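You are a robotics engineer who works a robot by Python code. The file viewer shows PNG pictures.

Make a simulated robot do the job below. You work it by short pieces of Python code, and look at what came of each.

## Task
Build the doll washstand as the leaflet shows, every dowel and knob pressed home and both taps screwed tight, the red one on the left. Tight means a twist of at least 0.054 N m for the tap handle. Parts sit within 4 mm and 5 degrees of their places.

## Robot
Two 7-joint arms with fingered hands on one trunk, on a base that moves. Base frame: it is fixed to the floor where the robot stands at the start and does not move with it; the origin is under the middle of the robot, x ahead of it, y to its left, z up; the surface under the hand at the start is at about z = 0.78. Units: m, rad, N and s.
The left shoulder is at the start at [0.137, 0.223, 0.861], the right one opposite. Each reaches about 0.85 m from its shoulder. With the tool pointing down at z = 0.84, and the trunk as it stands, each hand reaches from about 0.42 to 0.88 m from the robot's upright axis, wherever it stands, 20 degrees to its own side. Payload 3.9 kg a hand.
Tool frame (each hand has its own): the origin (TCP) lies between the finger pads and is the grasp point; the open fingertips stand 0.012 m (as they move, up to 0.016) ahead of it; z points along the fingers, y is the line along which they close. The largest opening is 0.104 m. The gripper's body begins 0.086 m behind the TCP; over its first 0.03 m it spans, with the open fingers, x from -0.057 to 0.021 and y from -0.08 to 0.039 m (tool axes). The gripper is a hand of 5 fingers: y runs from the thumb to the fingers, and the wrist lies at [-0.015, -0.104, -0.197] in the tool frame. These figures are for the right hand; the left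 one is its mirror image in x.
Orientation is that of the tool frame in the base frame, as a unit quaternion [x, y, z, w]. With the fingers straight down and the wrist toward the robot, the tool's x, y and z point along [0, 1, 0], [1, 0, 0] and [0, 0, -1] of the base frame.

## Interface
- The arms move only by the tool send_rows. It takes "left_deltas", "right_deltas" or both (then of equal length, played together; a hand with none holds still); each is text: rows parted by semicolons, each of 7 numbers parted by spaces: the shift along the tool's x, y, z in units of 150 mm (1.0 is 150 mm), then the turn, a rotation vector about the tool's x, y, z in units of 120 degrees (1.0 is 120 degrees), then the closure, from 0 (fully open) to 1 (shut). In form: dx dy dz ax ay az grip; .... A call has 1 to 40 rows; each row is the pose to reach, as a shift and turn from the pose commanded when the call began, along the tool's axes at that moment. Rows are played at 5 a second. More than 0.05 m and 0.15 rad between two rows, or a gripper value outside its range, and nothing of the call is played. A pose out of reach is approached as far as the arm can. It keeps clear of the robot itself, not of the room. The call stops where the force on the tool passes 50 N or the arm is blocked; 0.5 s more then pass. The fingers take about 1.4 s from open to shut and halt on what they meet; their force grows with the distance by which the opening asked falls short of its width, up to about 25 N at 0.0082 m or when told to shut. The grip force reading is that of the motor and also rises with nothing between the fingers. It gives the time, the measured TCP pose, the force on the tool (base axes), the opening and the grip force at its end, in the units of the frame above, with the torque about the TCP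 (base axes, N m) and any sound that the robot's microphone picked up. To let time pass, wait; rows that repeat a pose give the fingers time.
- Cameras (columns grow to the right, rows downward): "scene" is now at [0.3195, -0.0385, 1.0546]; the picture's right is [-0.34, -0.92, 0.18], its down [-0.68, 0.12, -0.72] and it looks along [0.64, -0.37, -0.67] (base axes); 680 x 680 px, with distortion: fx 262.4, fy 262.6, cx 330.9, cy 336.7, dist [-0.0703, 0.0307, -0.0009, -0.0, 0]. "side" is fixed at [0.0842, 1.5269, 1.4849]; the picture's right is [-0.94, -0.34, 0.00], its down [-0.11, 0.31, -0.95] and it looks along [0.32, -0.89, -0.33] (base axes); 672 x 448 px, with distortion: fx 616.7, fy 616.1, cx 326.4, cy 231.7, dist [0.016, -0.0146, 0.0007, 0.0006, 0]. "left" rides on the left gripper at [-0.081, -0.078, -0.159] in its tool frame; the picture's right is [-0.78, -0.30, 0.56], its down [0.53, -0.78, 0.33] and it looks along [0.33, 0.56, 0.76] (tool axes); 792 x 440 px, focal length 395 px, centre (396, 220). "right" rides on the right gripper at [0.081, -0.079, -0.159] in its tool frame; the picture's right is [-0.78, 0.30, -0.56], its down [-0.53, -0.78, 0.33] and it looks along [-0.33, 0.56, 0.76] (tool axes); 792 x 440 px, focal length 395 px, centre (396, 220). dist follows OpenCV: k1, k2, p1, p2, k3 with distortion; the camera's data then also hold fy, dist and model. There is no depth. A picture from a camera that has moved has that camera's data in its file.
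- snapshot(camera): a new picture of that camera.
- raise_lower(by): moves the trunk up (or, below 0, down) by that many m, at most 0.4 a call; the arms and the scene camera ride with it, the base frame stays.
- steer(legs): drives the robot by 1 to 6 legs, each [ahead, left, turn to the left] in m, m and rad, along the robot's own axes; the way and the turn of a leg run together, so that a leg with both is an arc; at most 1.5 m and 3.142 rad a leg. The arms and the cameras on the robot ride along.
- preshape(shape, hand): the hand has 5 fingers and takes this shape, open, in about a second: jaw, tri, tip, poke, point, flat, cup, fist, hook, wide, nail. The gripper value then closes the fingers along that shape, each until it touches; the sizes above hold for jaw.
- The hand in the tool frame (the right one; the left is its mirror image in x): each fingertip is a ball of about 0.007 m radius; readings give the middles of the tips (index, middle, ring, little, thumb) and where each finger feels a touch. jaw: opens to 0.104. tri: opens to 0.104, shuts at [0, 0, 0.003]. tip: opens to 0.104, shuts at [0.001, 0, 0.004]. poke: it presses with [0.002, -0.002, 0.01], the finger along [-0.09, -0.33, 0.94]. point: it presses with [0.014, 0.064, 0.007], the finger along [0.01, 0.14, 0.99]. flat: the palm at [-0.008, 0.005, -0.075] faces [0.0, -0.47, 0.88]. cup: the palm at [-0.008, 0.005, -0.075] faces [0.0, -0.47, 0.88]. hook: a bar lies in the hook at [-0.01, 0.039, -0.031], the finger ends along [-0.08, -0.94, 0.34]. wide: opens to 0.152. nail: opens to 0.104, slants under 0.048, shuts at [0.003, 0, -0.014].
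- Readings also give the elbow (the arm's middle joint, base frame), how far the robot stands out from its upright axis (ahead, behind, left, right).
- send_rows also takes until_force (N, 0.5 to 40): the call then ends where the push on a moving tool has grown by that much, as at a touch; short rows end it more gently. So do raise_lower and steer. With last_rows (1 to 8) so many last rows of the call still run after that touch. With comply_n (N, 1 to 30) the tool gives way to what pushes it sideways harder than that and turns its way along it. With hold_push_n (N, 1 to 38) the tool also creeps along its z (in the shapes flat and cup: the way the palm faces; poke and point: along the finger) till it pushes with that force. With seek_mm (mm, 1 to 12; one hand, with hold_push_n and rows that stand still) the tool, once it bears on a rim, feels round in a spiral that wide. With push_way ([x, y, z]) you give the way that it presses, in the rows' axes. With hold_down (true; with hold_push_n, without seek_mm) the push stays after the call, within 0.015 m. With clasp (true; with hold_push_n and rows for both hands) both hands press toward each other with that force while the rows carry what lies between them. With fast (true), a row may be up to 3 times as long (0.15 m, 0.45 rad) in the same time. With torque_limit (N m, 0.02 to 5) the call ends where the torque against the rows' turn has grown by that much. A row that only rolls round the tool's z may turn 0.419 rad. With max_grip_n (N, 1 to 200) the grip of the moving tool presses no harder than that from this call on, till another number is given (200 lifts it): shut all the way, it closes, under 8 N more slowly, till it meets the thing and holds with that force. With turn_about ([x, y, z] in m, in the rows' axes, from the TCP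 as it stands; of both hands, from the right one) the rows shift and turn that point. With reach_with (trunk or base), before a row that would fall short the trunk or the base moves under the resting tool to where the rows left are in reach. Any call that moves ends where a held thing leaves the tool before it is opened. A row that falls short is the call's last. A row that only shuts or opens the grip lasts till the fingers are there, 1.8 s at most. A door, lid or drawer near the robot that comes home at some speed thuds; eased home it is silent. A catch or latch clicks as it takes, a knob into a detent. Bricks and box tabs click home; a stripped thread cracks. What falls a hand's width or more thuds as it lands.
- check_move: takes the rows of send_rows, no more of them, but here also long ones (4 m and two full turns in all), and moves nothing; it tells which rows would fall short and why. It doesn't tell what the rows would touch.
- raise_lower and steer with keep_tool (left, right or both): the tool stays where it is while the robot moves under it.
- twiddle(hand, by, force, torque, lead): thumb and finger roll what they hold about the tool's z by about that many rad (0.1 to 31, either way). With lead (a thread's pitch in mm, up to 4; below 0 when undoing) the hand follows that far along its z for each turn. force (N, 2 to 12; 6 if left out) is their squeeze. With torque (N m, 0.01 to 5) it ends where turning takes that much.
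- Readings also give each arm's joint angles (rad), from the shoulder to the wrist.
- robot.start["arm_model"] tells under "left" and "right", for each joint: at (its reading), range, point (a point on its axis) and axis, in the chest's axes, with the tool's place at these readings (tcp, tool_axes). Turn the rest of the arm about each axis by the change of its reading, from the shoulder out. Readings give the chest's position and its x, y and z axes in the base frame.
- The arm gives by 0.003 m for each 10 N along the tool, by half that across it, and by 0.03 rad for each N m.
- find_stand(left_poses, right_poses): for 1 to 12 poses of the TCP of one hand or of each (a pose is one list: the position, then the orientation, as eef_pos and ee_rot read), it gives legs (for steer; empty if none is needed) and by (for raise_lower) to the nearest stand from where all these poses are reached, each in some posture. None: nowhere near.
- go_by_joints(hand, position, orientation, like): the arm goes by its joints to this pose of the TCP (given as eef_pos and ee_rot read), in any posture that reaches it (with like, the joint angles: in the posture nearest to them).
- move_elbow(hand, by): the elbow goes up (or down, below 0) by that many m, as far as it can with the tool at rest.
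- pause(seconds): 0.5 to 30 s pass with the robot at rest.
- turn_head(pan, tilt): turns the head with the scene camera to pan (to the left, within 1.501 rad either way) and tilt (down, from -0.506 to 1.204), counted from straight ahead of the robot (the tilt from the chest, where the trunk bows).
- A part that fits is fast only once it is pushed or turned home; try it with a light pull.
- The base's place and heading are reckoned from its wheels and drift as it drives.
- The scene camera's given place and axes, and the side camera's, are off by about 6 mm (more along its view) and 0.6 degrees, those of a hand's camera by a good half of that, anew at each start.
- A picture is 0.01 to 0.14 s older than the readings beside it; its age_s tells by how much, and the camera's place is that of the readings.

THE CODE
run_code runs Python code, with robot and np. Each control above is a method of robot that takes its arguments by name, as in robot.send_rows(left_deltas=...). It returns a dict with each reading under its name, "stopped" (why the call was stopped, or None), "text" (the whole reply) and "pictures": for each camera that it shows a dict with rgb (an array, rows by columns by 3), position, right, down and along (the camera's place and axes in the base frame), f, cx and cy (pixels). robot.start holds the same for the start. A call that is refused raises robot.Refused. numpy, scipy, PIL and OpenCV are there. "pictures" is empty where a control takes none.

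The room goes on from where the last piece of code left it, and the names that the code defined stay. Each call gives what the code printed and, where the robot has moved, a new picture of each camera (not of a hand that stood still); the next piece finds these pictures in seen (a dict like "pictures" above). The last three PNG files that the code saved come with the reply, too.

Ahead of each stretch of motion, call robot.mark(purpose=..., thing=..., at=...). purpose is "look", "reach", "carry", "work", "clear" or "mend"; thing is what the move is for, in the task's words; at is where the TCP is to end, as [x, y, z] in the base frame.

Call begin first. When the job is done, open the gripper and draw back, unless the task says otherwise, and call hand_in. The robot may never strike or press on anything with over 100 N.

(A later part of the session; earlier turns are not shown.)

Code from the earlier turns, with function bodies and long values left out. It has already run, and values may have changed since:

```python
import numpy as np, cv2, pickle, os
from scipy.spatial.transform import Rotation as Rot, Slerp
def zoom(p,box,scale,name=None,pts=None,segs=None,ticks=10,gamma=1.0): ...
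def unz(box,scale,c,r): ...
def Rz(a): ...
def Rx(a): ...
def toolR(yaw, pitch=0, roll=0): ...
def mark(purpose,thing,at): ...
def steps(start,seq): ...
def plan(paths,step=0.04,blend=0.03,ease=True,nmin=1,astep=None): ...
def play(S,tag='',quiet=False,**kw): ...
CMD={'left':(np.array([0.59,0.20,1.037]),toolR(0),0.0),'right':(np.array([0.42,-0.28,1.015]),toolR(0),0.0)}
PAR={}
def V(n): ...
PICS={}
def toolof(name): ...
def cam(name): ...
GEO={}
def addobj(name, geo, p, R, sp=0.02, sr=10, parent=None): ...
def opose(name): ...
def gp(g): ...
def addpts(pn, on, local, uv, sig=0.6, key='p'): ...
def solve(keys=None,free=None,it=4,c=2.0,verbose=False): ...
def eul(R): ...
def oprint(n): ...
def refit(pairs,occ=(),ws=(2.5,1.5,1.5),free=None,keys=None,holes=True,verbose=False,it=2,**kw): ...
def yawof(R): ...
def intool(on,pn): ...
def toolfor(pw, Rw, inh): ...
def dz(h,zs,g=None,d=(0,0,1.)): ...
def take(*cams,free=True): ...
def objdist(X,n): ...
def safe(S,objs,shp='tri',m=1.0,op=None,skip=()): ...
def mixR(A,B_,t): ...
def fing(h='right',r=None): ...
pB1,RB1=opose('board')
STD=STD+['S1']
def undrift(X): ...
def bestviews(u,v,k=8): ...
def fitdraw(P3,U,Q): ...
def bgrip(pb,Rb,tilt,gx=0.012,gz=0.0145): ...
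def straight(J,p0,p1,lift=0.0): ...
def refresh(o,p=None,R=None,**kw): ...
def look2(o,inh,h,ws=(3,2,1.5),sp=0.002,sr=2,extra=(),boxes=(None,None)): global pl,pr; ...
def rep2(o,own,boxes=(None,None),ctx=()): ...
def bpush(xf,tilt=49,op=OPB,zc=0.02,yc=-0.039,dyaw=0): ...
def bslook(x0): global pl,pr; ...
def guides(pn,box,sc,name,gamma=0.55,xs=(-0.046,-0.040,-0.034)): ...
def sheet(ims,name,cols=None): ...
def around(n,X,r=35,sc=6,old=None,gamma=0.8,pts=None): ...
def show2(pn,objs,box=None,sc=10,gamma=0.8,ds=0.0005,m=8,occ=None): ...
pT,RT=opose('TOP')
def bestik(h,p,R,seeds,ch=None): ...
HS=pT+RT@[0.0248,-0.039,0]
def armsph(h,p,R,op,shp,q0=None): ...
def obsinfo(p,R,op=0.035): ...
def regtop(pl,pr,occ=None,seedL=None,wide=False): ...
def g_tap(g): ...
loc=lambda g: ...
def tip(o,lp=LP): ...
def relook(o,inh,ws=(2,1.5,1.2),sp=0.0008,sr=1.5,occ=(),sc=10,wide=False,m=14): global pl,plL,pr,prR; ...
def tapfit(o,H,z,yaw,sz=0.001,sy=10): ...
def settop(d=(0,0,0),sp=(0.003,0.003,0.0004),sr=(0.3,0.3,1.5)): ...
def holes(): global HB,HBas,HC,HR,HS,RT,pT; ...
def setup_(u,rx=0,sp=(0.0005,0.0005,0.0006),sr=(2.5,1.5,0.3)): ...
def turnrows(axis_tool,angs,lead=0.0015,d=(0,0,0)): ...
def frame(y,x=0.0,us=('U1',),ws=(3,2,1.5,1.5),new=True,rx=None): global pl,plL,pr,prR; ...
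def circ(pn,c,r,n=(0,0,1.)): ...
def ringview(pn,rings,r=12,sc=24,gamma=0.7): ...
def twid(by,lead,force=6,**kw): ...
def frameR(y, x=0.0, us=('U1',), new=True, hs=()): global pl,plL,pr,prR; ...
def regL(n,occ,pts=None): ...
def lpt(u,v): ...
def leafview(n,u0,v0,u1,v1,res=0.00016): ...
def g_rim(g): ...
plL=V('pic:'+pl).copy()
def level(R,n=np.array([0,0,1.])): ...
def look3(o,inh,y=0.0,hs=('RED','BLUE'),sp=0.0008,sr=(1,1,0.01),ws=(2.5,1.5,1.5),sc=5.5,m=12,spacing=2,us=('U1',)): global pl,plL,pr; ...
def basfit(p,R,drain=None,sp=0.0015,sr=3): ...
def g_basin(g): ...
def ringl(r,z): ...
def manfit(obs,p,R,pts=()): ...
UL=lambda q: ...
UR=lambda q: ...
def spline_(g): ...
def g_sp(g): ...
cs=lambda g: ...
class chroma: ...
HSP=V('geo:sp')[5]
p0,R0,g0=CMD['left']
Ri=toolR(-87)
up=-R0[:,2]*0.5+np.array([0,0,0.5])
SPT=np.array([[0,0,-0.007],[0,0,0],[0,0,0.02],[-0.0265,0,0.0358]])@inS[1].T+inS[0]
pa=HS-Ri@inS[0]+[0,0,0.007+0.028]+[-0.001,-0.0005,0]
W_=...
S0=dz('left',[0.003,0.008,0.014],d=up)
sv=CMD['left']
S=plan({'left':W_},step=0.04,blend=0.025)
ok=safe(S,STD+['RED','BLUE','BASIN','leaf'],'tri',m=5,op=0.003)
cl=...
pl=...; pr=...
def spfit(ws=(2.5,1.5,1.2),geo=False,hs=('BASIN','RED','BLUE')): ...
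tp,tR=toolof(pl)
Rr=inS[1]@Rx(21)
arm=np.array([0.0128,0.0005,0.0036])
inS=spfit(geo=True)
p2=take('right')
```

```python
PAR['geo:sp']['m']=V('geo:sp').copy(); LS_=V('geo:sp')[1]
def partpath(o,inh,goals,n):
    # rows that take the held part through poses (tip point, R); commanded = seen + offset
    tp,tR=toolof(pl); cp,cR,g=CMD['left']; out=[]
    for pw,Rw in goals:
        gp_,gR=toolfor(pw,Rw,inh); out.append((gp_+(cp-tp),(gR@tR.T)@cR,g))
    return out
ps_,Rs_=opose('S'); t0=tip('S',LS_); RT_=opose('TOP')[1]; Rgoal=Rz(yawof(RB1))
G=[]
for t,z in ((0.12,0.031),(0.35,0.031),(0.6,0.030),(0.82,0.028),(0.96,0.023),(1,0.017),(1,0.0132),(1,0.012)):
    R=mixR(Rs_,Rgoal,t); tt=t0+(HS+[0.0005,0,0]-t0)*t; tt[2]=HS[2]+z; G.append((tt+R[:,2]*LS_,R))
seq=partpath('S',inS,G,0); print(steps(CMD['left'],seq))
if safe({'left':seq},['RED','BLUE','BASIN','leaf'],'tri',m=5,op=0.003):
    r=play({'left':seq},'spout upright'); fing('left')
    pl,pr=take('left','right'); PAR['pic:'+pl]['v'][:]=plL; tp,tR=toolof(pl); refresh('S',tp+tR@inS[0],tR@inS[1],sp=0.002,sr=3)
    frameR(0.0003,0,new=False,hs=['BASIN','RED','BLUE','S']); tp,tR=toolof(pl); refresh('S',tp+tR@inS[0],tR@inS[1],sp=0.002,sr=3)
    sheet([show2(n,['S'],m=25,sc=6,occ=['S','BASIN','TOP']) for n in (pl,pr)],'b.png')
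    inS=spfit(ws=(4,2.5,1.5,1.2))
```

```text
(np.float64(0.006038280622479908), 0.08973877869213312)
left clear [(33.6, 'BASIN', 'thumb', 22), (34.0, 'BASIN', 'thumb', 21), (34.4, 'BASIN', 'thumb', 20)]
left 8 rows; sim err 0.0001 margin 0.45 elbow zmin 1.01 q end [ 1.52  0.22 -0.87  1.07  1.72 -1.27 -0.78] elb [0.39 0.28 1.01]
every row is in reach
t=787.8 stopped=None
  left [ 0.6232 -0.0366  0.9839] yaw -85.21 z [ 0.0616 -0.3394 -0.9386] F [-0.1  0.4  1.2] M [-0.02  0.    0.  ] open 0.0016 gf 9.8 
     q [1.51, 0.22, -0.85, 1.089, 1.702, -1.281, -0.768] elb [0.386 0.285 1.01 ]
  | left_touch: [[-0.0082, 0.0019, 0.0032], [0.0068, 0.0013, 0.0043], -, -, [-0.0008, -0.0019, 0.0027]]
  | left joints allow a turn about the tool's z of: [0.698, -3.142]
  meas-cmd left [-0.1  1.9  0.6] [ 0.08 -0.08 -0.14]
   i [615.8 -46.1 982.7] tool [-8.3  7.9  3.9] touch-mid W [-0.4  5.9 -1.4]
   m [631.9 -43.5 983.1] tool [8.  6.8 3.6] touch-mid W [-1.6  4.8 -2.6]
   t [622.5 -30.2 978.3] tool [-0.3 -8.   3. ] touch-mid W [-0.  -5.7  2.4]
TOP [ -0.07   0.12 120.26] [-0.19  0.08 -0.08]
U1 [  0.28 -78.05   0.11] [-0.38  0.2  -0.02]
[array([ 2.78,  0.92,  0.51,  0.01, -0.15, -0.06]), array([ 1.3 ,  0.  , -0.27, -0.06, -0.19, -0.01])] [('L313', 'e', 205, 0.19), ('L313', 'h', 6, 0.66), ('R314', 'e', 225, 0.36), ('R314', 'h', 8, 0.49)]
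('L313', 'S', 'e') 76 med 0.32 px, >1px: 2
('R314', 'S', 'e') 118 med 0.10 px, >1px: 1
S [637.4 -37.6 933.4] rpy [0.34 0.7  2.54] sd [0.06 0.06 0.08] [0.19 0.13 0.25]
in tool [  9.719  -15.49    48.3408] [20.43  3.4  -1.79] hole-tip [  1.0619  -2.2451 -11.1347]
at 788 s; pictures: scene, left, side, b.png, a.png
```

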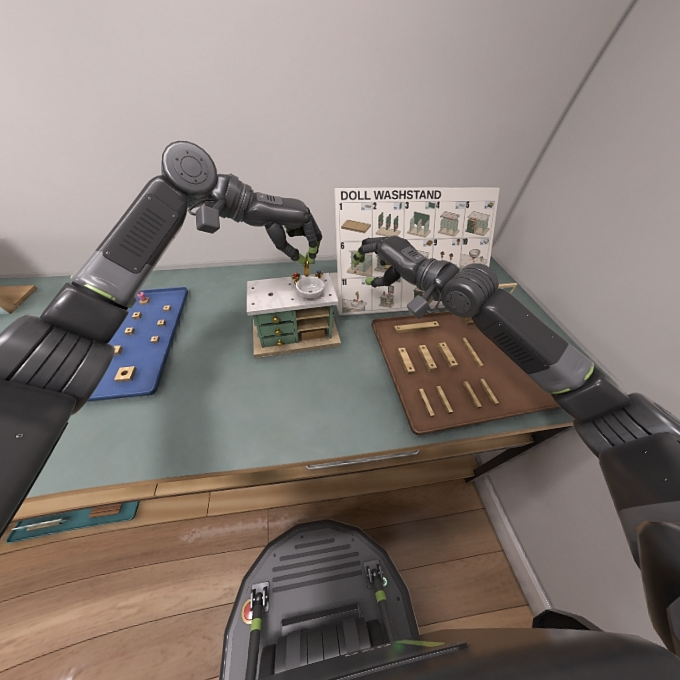

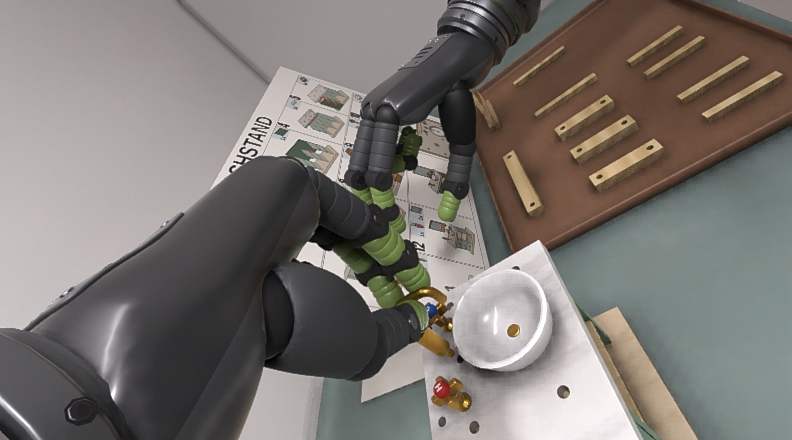

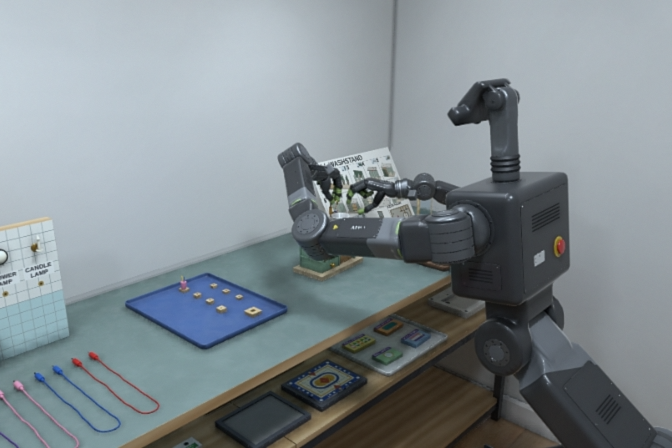

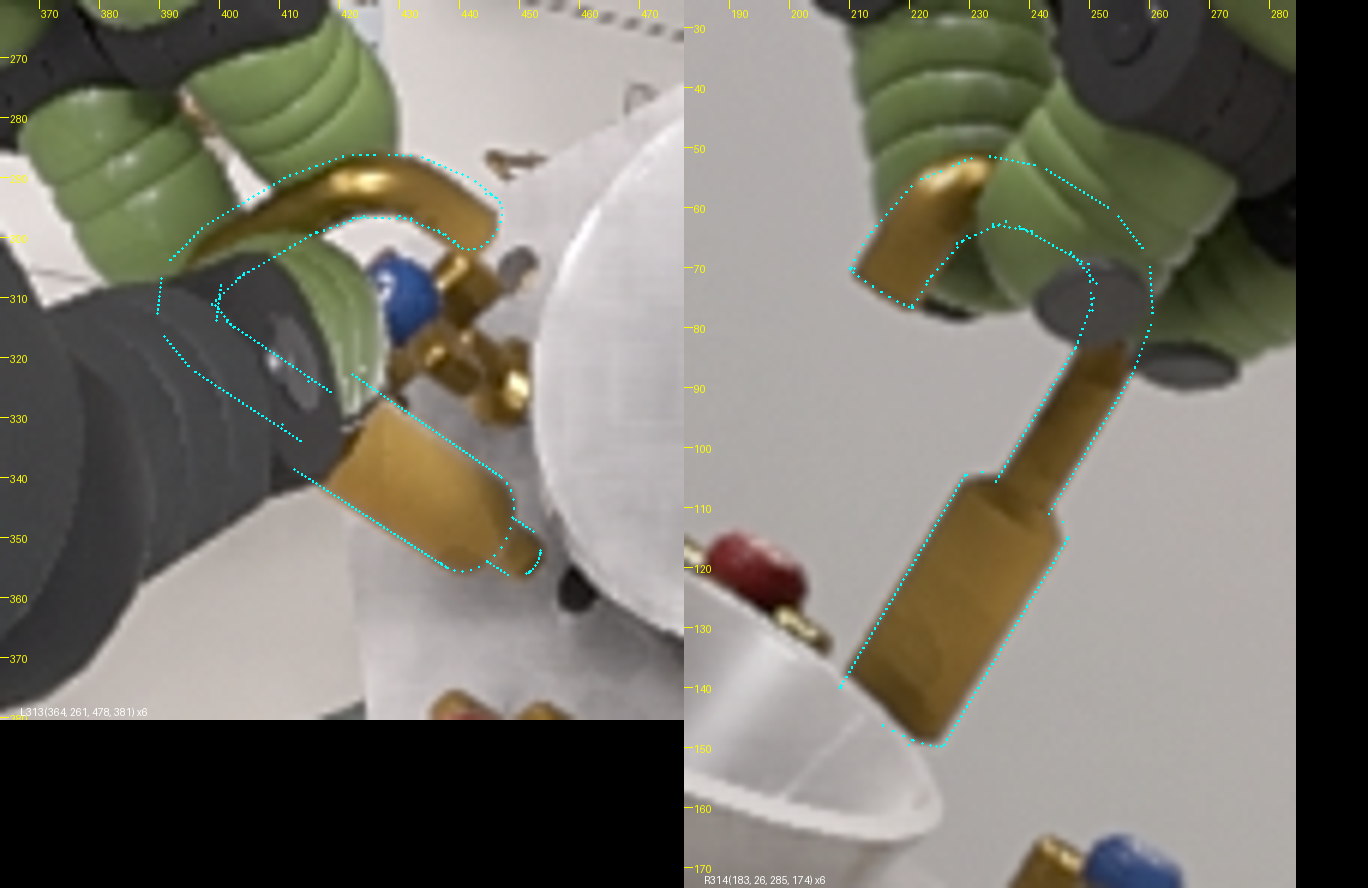

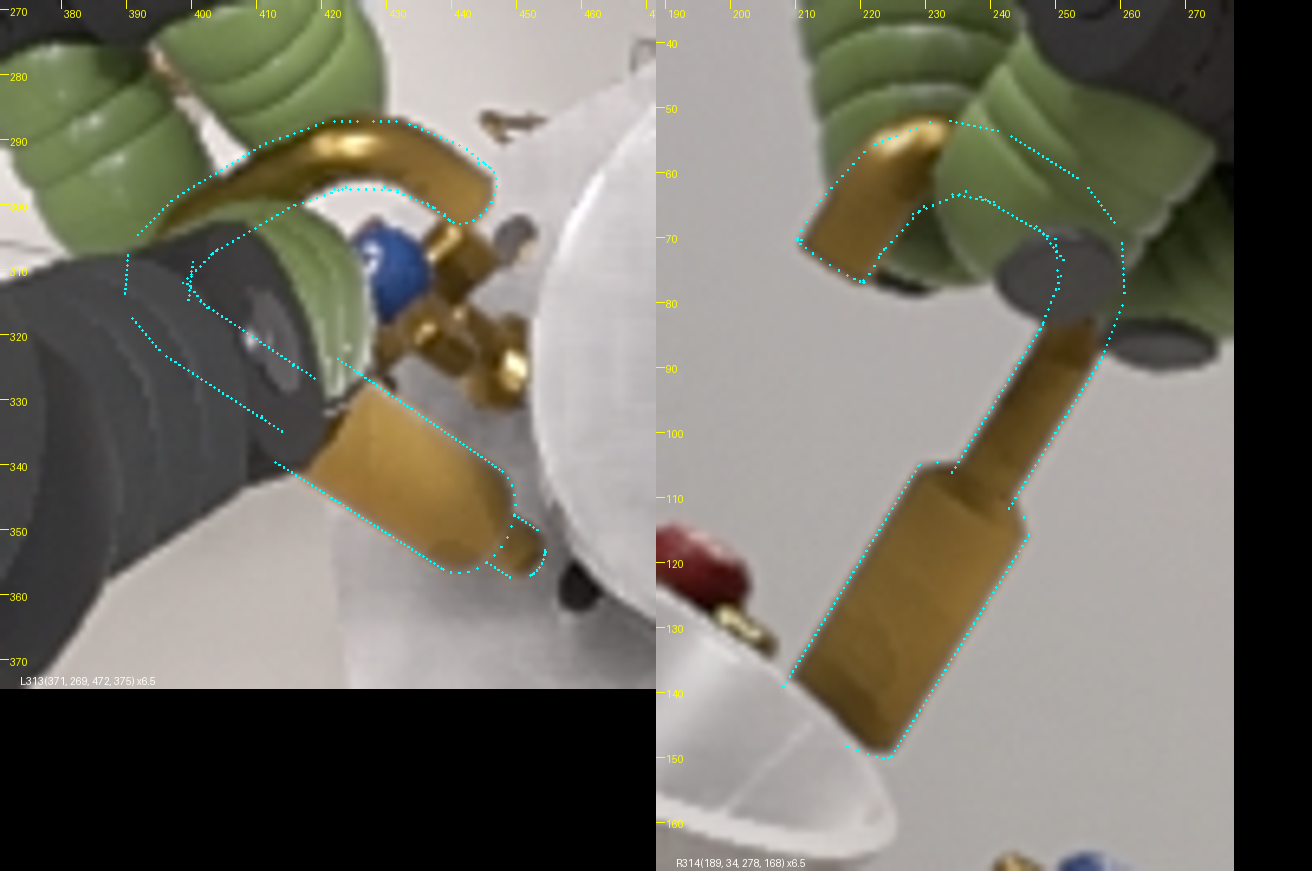

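```python
import inspect
import glob,re,os
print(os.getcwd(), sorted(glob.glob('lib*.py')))
src={f:open(f).read() for f in sorted(glob.glob('lib*.py'))}
def getdef(name):
    out=[]
    for f,s in src.items():
        for m in re.finditer(r'^def '+name+r'\(.*?(?=^\S|\Z)',s,flags=re.S|re.M):
            out.append((f,m.group(0)))
    return out
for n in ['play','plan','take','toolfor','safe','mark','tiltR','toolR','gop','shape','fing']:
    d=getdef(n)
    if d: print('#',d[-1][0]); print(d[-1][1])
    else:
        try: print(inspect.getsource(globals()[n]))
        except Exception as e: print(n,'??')
```

```text
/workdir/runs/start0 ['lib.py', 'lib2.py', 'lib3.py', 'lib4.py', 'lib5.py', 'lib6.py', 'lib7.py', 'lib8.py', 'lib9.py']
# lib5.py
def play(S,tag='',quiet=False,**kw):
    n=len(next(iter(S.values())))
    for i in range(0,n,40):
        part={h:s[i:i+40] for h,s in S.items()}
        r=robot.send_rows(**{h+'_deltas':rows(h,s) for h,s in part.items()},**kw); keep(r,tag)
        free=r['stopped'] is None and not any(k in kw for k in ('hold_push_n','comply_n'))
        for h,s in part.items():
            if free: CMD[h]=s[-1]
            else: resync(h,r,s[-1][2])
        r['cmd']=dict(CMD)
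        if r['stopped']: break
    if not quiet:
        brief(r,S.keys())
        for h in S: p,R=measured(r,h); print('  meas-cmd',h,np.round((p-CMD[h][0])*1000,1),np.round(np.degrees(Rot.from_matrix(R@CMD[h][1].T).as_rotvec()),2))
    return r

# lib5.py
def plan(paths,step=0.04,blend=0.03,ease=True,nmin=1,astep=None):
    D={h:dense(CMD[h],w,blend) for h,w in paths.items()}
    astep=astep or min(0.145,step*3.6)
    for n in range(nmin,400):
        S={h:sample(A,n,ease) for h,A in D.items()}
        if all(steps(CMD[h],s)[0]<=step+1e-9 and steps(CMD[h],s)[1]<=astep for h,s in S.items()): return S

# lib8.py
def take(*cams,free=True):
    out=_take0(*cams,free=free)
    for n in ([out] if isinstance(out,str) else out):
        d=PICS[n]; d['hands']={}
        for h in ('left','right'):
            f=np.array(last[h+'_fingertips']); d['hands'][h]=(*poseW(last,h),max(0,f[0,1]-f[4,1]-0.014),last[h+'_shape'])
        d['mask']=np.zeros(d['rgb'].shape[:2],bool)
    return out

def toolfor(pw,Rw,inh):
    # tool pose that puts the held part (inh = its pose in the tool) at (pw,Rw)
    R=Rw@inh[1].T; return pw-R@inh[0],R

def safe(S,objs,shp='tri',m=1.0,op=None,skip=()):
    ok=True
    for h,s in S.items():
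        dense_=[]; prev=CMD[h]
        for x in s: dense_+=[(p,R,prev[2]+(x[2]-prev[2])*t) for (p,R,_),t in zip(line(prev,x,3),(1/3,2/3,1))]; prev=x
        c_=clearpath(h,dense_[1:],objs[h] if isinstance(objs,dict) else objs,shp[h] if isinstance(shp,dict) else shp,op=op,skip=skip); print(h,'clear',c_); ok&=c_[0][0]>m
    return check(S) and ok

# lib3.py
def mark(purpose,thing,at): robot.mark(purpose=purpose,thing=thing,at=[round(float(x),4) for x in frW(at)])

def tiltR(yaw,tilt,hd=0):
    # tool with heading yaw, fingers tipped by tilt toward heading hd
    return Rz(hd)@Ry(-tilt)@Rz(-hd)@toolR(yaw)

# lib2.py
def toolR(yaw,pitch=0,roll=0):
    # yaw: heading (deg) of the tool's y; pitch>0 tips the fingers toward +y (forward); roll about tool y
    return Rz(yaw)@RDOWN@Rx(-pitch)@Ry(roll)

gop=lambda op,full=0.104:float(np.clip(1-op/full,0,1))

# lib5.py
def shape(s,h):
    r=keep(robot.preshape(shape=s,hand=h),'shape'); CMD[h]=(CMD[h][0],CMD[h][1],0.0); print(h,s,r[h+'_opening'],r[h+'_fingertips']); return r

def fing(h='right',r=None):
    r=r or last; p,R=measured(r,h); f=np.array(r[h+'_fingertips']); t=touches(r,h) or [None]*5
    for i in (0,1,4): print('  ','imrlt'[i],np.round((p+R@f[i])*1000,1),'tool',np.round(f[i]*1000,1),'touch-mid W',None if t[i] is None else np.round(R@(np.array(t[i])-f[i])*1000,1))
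at 788 s; pictures: none, as the robot has not moved
```

```python
print(pl,pr,V('geo:sp'),LS_,HS,eul(RT))
LS=V('geo:sp')[1]
Rg=Rz(3.0)
goals=[(HS+[0,0,LS+0.0060],Rg),(HS+[0,0,LS+0.0022],Rg)]
rowsL=partpath('S',inS,goals,0)
for r_ in rowsL: print(np.round((r_[0]-CMD['left'][0])*1000,2),np.round(np.degrees(Rot.from_matrix(r_[1]@CMD['left'][1].T).as_rotvec()),2))
mark('carry','spout',rowsL[-1][0])
r=play({'left':rowsL},'sp over hole')
def relook():
    global pl,pr,inS
    pl,pr=take('left','right'); PAR['pic:'+pl]['v'][:]=plL
    tp,tR=toolof(pl); refresh('S',tp+tR@inS[0],tR@inS[1],sp=0.0008,sr=(1,1,1))
    frameR(0.0003,0,new=False,hs=['BASIN','RED','BLUE','S'])
    tp,tR=toolof(pl); refresh('S',tp+tR@inS[0],tR@inS[1],sp=0.0008,sr=(1,1,1))
    inS=spfit()
relook()
```

```text
L313 R314 [0.0024 0.0084 0.0049 0.0234 0.0025 0.0468 0.0264 0.0349 0.0091] 0.008382484158881362 [ 0.6384 -0.0398  0.9139] [-0.17  0.07  2.99]
[ 0.32 -2.03 -5.29] [-0.3  -0.72  0.46]
[ 0.32 -2.03 -9.09] [-0.3  -0.72  0.46]
t=788.7 stopped=None
  left [ 0.6231 -0.0405  0.9746] yaw -85.16 z [ 0.0789 -0.3411 -0.9367] F [ 1.  -0.  -0.2] M [-0.03  0.02 -0.02] open 0.0016 gf 10.4 
     q [1.496, 0.237, -0.878, 1.122, 1.703, -1.239, -0.766] elb [0.385 0.291 1.005]
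  | left_touch: [[-0.0079, 0.0021, 0.0034], [0.0071, 0.002, 0.0047], -, -, [-0.0007, -0.0017, 0.0025]]
  | left joints allow a turn about the tool's z of: [0.698, -3.142]
  meas-cmd left [-0.5  0.   0.4] [ 0.25 -0.28 -0.21]
TOP [ -0.02   0.17 120.23] [-0.17  0.1  -0.06]
U1 [  0.28 -78.04   0.07] [-0.39  0.25 -0.01]
[array([ 2.3 ,  1.1 ,  0.7 ,  0.02, -0.19, -0.07]), array([ 1.23,  0.06, -0.19, -0.06, -0.2 , -0.01])] [('L315', 'e', 208, 0.19), ('L315', 'h', 6, 0.29), ('R316', 'e', 223, 0.39), ('R316', 'h', 6, 0.43)]
('L315', 'S', 'e') 52 med 0.33 px, >1px: 5
('R316', 'S', 'e') 95 med 0.09 px, >1px: 3
S [637.9 -39.8 923.9] rpy [-0.    0.14  2.76] sd [0.09 0.09 0.1 ] [0.24 0.17 0.26]
in tool [  9.6505 -15.6428  48.4899] [20.28  3.77 -1.88] hole-tip [ 0.5999  0.0836 -1.6957]
at 789 s; pictures: scene, left, side, a.png
```

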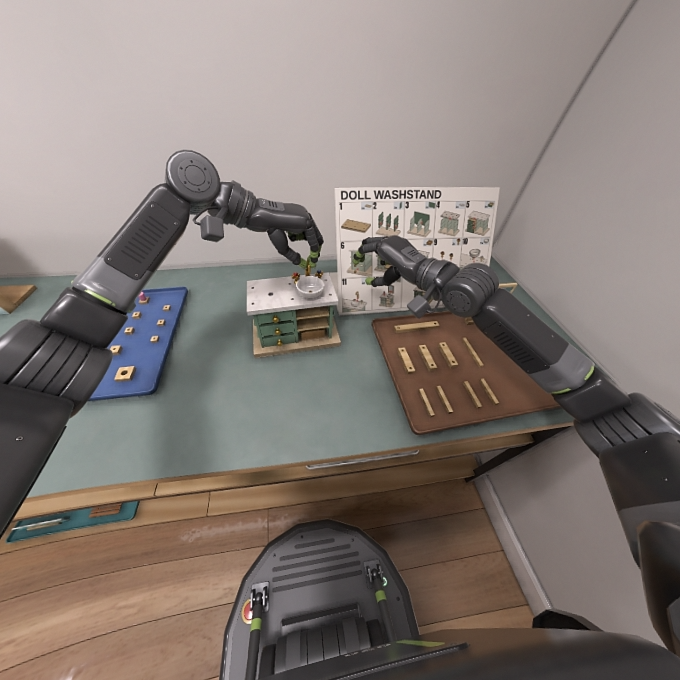

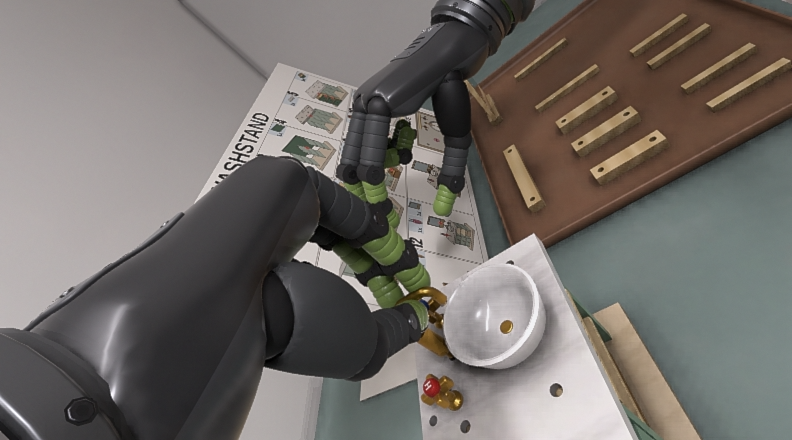

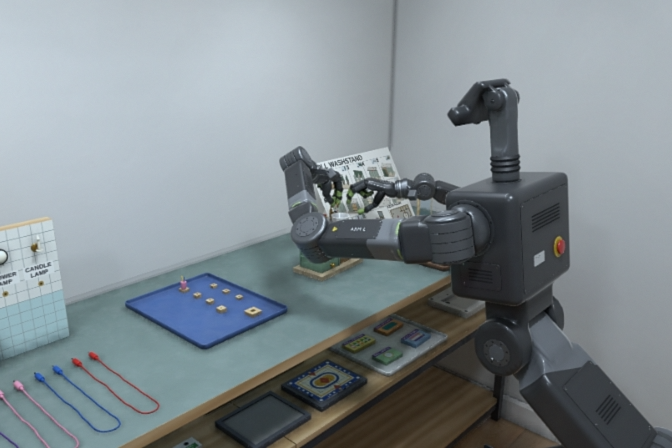

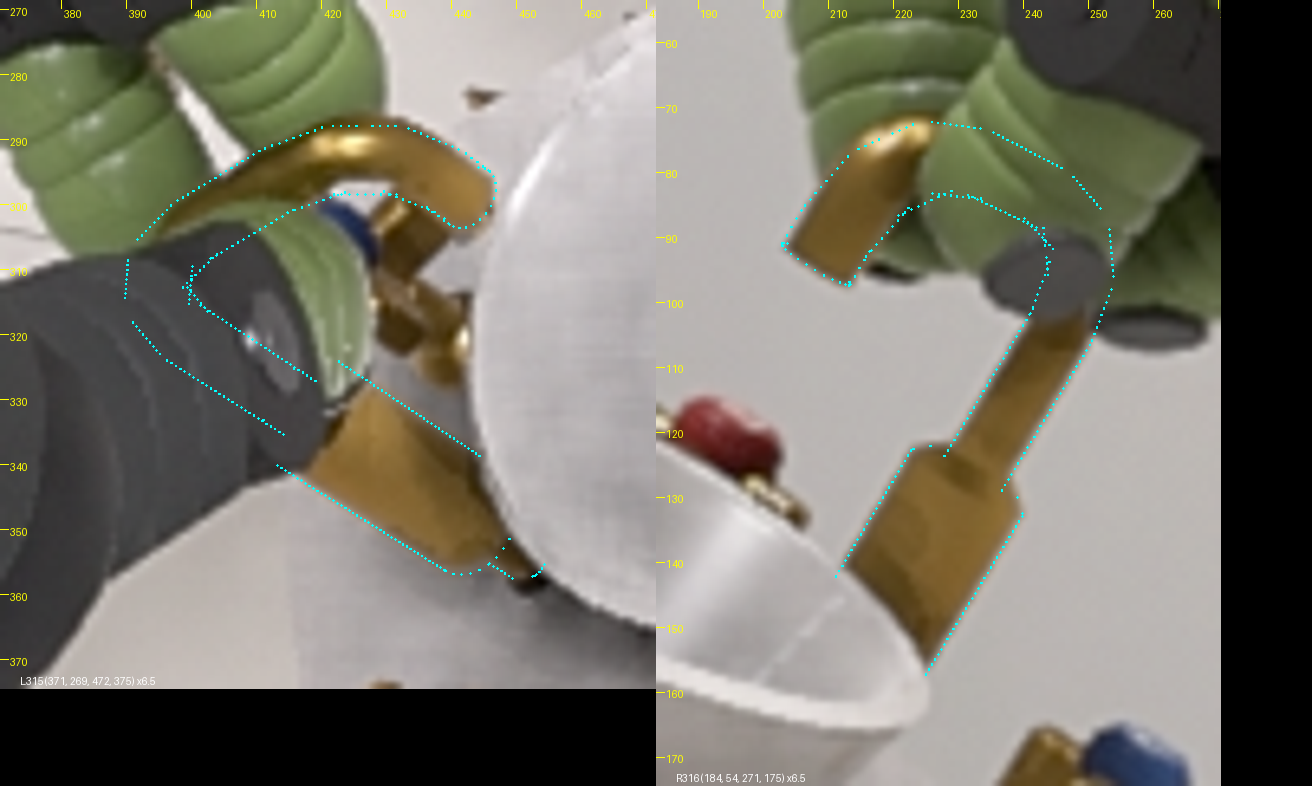

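```python
p,R,g=CMD['left']; d=np.array([0.0005,0.0001,0])
mark('work','spout',p+d+[0,0,-0.0101])
S_={'left':[(p+d+[0,0,-z],R,g) for z in (0.0005,0.002,0.0035,0.005,0.0065)]}
r=play(S_,'sp in',until_force=3)
print(r['text'][:600]); fing('left')
relook()
```

```text
t=790.7 stopped=stopped in row 5 (left hand): the force on the tool changed by as much as was asked; the commanded pose now lies on the row's line, as far along as the tool got
  left [ 0.6238 -0.0382  0.9686] yaw -85.02 z [ 0.0774 -0.3415 -0.9367] F [0.1 0.1 1.5] M [-0.04  0.    0.01] open 0.0017 gf 10.0 
     q [1.485, 0.237, -0.876, 1.122, 1.702, -1.236, -0.773] elb [0.386 0.289 1.001]
  | left_touch: [[-0.0079, 0.0021, 0.0034], [0.0077, 0.0019, 0.0039], -, -, [0.0, -0.0034, 0.0024]]
  | left joints allow a turn about the tool's z of: [0.698, -3.142]
  | stopped in row 5 (left hand): the force on the tool changed by as much as was asked; the commanded pose now lies on the row's line, as far along as the tool got
  meas-cmd left [0. 0. 0.] [0. 0. 0.]
clock: 790.7
left_eef_pos: [0.6808, -0.1379, 0.9686]
left_ee_rot: [0.975, -0.136, -0.002, 0.178]
left_contact_force: [0.1, 0.1, 1.5]
left_moment: [-0.04, 0.02, 0.01]
left_opening: 0.0017
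left_grasp_force: 10.0
left_shape: tri
left_fingertips: [[-0.0081, 0.0052, 0.0037], [0.0089, 0.0071, 0.003], [0.0244, -0.004, -0.0652], [0.0374, -0.0056, -0.069], [0.0015, -0.008, 0.0026]]
left_touch: [[-0.0079, 0.0021, 0.0034], [0.0077, 0.0019, 0.0039], -, -, [0.0, -0.0034, 0.0024]]
left_joint angles: [1.485, 0.237, -0.876, 1.122, 1.702, -1.236, -0.773]
left_elbow: [0.5782, 0.2539, 1.0012]
right_eef_pos: [0.6
   i [616.5 -45.2 966.6] tool [-8.1  5.2  3.7] touch-mid W [-0.1  3.  -0.8]
   m [633.5 -45.  968.7] tool [8.9 7.1 3. ] touch-mid W [-1.5  4.4 -2.7]
   t [624.9 -31.5 963.5] tool [ 1.5 -8.   2.6] touch-mid W [-1.1 -4.4  1.7]
TOP [ -0.03   0.22 120.23] [-0.16  0.09 -0.05]
U1 [  0.31 -78.04   0.11] [-0.39  0.21 -0.02]
[array([ 1.84,  0.43,  0.68, -0.06, -0.2 , -0.11]), array([ 1.22,  0.06, -0.16, -0.06, -0.22, -0.01])] [('L317', 'e', 210, 0.12), ('L317', 'h', 6, 0.61), ('R318', 'e', 227, 0.4), ('R318', 'h', 6, 0.24)]
('L317', 'S', 'e') 52 med 0.38 px, >1px: 0
('R318', 'S', 'e') 79 med 0.08 px, >1px: 2
S [638.6 -39.7 919.4] rpy [-1.18  0.39  1.67] sd [0.1  0.1  0.11] [0.27 0.19 0.28]
in tool [ 10.0537 -14.7883  48.4208] [19.07  4.39 -2.83] hole-tip [-0.0934  0.1663  2.8423]
at 791 s; pictures: scene, left, side, a.png
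```

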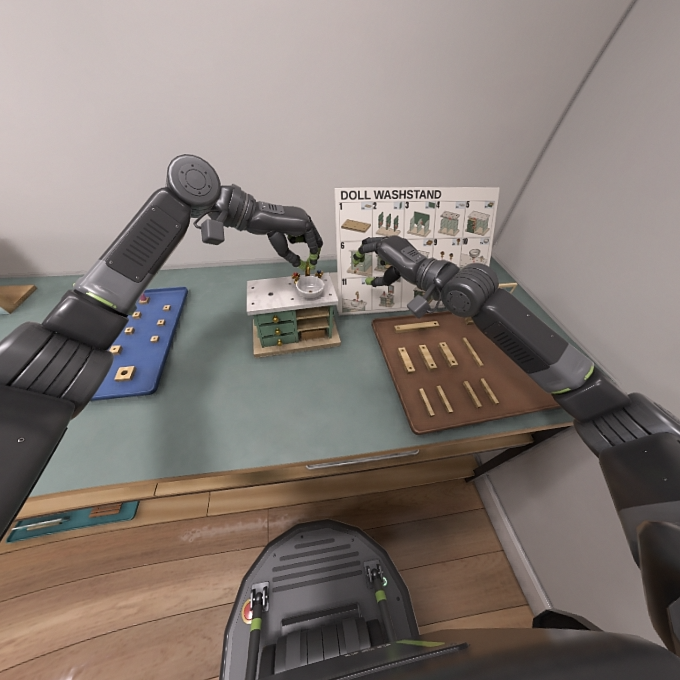

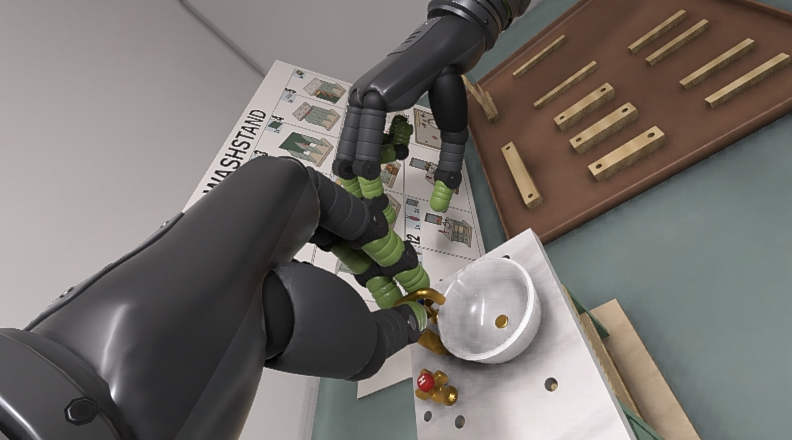

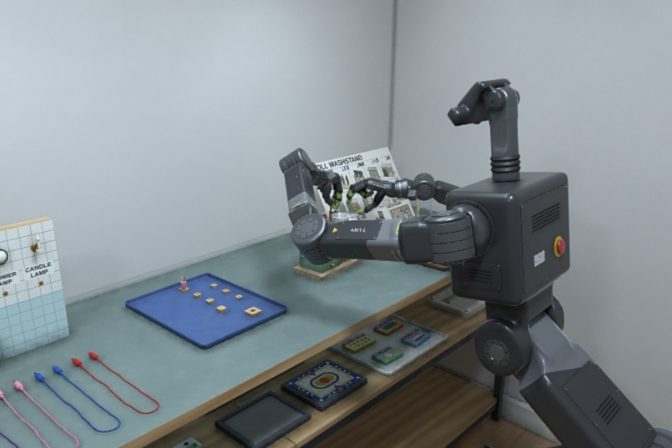

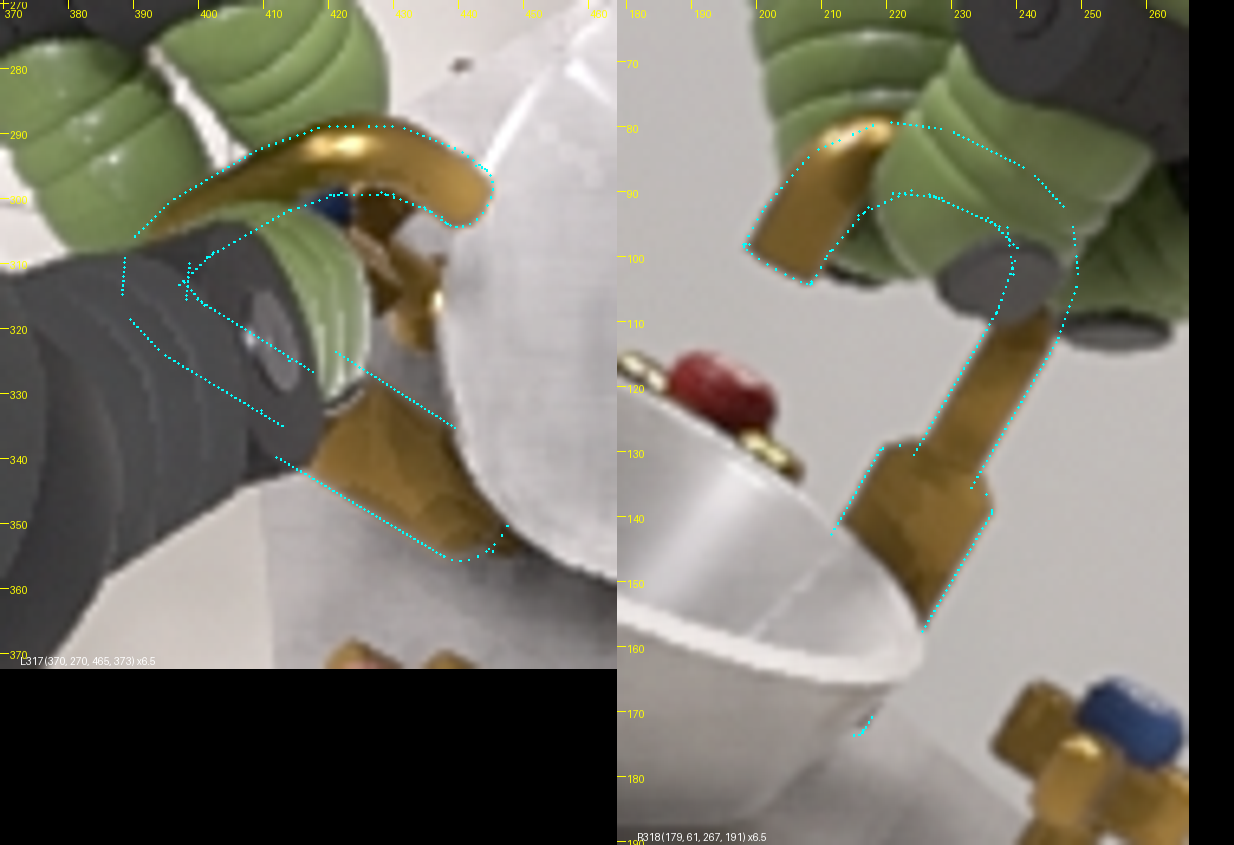

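```python
p,R,g=CMD['left']; d=np.array([-0.0003,-0.0011,0])
mark('work','spout',p+d+[0,0,-0.0056])
S_={'left':[(p+d*k+[0,0,-z],R,g) for k,z in ((0.5,0.0002),(1,0.0015),(1,0.003),(1,0.0045),(1,0.006),(1,0.0075),(1,0.009),(1,0.0105))]}
r=play(S_,'sp press',until_force=11,max_grip_n=18)
print([l for l in r['text'].split('\n') if 'sound' in l.lower() or 'snap' in l.lower() or 'click' in l.lower()]); fing('left')
relook()
```

```text
t=792.7 stopped=None
  left [ 0.6236 -0.0418  0.9585] yaw -85.02 z [ 0.0774 -0.3415 -0.9367] F [0.5 0.4 0.3] M [-0.03  0.01  0.  ] open 0.0002 gf 18.4 
     q [1.466, 0.237, -0.88, 1.126, 1.693, -1.225, -0.782] elb [0.382 0.289 0.996]
  | left joints allow a turn about the tool's z of: [0.698, -3.142]
  meas-cmd left [ 0.1 -2.5  0.4] [0. 0. 0.]
[]
   i [615.7 -46.7 956.5] tool [-8.5  3.2  2.9] touch-mid W None
   m [633.7 -45.3 958.4] tool [9.7 4.  2. ] touch-mid W None
   t [623.4 -40.9 956.8] tool [-0.2 -1.5  1.3] touch-mid W None
TOP [ -1.     0.71 120.26] [-0.19  0.07 -0.14]
U1 [  0.1  -77.91  -0.04] [-0.6   0.11 -0.06]
[array([ 1.84,  0.59,  0.78, -0.04,  0.02, -0.05]), array([ 0.78,  0.14, -0.15, -0.09, -0.31,  0.05])] [('L319', 'e', 207, 0.15), ('L319', 'h', 6, 0.5), ('R320', 'e', 225, 0.38), ('R320', 'h', 8, 0.88)]
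('L319', 'S', 'e') 5 med 0.48 px, >1px: 1
('R320', 'S', 'e') 12 med 0.36 px, >1px: 0
S [638.4 -39.7 909.5] rpy [-0.97  0.88  1.83] sd [0.34 0.34 0.44] [0.83 0.72 0.84]
in tool [ 10.3659 -15.8564  47.2964] [19.27  4.62 -2.62] hole-tip [-0.8763  0.584  12.7725]
at 793 s; pictures: scene, left, side, a.png
```

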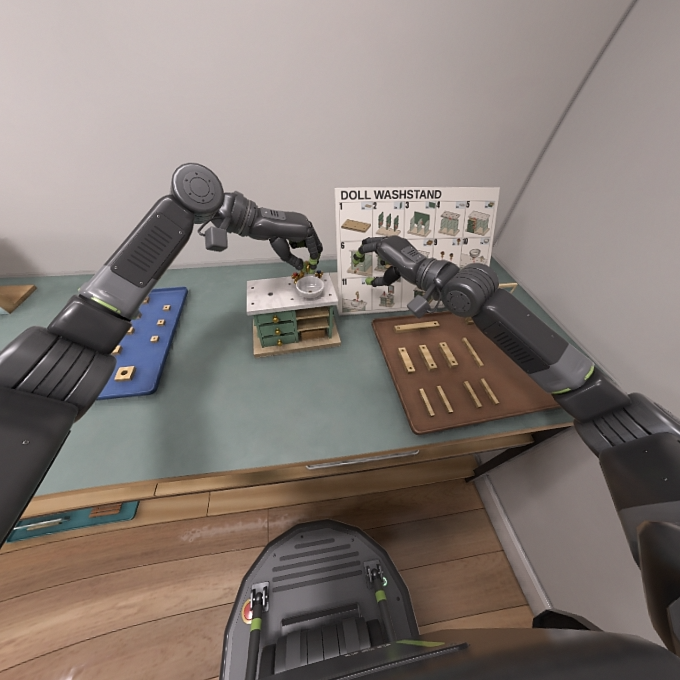

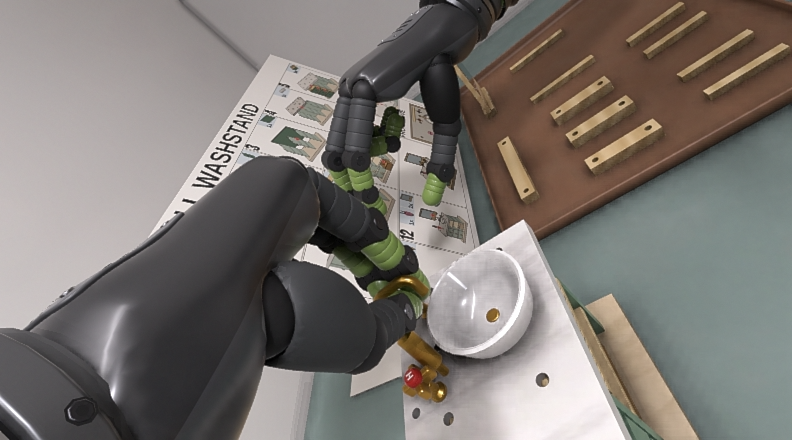

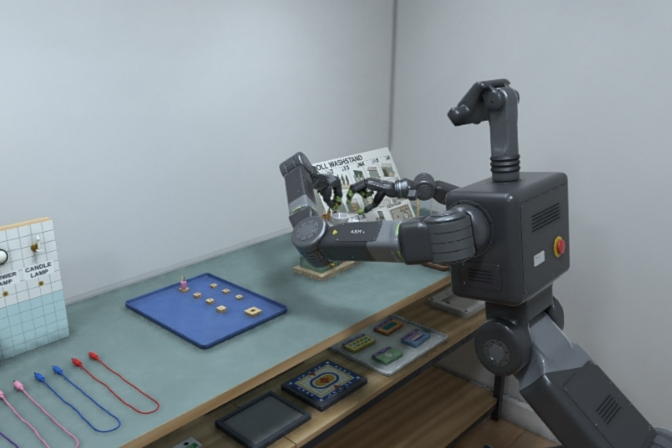

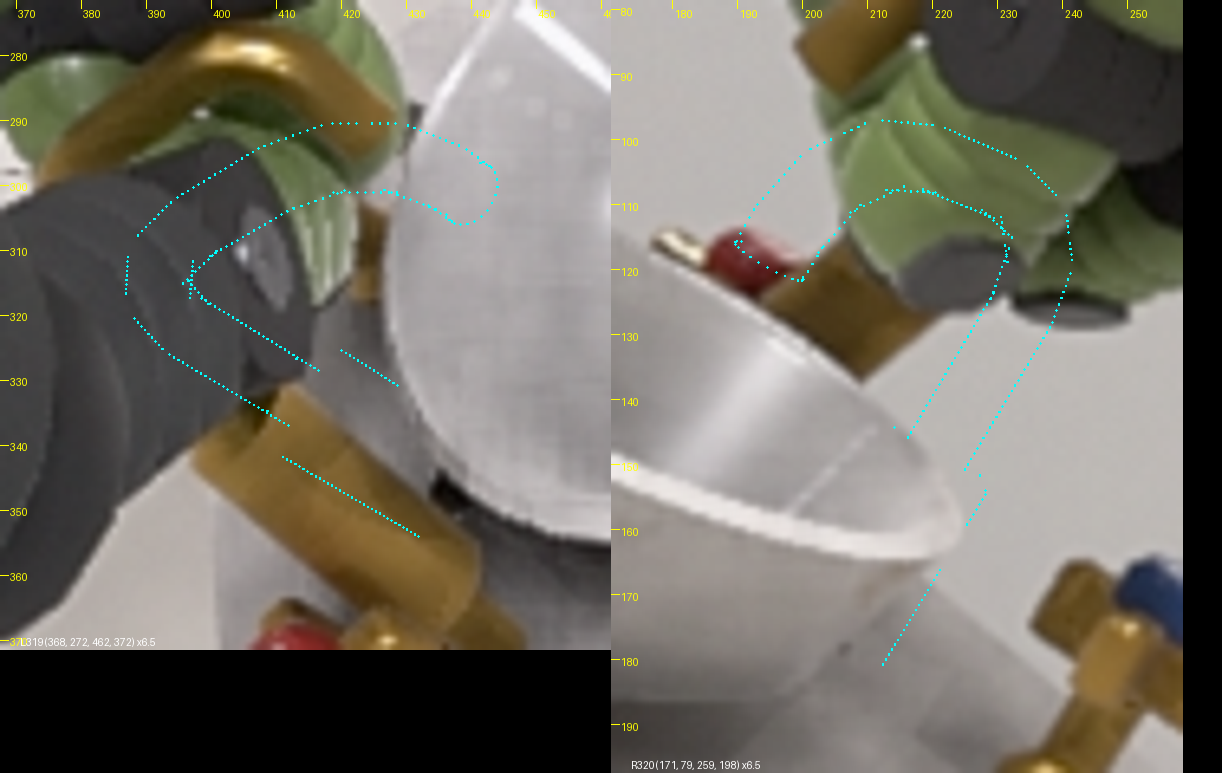

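```python
print(r['text'])
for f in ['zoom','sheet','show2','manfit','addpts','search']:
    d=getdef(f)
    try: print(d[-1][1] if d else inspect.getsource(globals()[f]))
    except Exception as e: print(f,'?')
```

```text
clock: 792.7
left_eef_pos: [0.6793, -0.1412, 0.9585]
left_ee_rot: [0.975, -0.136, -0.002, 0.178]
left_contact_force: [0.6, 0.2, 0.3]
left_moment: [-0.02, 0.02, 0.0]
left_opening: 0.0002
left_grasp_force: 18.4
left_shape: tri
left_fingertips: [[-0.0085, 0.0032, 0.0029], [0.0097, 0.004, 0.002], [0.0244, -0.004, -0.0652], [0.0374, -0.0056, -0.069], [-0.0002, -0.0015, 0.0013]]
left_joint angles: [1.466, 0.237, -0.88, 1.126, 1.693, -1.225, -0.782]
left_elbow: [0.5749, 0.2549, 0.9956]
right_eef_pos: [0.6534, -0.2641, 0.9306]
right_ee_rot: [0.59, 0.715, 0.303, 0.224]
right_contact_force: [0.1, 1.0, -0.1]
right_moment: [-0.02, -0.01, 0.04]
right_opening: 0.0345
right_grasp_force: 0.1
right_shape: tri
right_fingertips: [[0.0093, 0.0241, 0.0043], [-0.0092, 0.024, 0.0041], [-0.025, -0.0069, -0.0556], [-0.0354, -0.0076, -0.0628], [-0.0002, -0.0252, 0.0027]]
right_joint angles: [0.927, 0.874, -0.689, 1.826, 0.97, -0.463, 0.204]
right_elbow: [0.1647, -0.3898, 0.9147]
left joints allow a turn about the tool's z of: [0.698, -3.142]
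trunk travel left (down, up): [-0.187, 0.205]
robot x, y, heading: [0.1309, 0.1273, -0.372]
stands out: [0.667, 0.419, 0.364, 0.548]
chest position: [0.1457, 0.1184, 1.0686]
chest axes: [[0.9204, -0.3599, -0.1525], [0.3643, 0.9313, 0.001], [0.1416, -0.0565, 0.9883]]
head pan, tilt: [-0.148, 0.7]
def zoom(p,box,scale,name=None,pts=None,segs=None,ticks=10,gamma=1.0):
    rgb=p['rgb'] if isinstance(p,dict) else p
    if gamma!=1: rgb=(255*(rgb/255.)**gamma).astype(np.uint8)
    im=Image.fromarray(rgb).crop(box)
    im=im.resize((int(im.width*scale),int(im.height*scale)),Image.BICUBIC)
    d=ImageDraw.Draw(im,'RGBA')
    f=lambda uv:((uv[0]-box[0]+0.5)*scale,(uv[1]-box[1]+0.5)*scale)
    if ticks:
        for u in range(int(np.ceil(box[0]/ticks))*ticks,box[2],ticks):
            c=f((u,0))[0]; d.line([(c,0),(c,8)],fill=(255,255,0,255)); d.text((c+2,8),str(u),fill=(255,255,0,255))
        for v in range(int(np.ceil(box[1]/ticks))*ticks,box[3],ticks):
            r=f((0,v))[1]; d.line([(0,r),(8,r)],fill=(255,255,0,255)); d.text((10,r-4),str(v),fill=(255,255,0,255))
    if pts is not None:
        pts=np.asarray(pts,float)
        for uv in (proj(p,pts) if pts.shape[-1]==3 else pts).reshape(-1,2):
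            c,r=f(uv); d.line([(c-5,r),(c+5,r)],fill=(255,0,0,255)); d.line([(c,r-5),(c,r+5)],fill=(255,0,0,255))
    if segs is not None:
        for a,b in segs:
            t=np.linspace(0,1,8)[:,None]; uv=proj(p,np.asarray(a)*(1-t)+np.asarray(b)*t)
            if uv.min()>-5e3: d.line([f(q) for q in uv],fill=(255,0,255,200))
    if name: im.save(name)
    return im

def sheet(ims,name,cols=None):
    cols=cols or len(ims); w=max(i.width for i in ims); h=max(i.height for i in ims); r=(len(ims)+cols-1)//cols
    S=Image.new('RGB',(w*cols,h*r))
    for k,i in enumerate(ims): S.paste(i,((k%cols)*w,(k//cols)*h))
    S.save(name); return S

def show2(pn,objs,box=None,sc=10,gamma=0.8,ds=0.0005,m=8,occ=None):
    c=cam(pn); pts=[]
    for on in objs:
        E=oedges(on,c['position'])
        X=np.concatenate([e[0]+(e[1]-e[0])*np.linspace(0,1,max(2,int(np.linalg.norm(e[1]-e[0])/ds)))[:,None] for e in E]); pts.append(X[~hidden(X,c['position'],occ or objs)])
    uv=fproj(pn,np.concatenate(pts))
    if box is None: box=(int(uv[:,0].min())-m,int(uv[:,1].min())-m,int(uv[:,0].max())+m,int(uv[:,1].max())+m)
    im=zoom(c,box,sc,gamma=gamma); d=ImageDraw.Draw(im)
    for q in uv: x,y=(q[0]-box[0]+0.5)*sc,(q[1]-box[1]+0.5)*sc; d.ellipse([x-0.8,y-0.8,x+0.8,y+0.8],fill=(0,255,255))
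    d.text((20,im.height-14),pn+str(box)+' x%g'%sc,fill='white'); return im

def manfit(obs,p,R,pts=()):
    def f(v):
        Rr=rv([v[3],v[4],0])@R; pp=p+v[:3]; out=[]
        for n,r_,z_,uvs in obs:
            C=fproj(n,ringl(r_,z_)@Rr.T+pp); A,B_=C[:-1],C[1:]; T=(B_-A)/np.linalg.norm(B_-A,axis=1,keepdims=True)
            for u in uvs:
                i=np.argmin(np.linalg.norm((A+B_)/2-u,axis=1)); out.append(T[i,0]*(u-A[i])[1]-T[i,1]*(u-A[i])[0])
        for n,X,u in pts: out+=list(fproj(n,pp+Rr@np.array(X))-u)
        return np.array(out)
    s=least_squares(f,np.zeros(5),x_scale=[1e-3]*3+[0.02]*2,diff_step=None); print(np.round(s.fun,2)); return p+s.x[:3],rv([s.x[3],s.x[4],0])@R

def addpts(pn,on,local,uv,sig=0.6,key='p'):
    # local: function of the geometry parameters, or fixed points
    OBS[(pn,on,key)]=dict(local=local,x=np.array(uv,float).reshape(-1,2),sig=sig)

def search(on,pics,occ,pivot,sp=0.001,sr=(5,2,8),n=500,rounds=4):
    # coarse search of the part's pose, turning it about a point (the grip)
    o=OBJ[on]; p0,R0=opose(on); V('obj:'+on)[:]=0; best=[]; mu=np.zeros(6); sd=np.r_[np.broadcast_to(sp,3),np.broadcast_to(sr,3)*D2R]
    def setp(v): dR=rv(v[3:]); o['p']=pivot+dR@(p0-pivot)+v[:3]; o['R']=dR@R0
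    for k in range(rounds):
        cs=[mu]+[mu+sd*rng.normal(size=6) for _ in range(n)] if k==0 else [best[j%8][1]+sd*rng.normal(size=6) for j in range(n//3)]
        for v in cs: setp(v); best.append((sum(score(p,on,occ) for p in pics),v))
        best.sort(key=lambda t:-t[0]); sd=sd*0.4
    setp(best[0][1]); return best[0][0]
at 793 s; pictures: none, as the robot has not moved
```

```python
sheet([zoom(cam(pl),(350,250,500,420),5,gamma=0.8),zoom(cam(pr),(130,30,280,200),5,gamma=0.8)],'a.png')
sc_=take('scene'); zoom(cam(sc_),(270,230,350,310),10,'b.png',gamma=0.8)
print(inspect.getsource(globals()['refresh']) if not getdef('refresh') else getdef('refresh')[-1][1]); print(GEO['sp'] if 'GEO' in globals() else None)
```

```text
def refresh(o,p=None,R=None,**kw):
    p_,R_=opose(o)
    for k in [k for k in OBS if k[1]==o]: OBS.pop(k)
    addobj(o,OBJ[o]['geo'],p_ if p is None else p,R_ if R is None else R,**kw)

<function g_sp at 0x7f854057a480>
at 793 s; pictures: a.png, b.png
```

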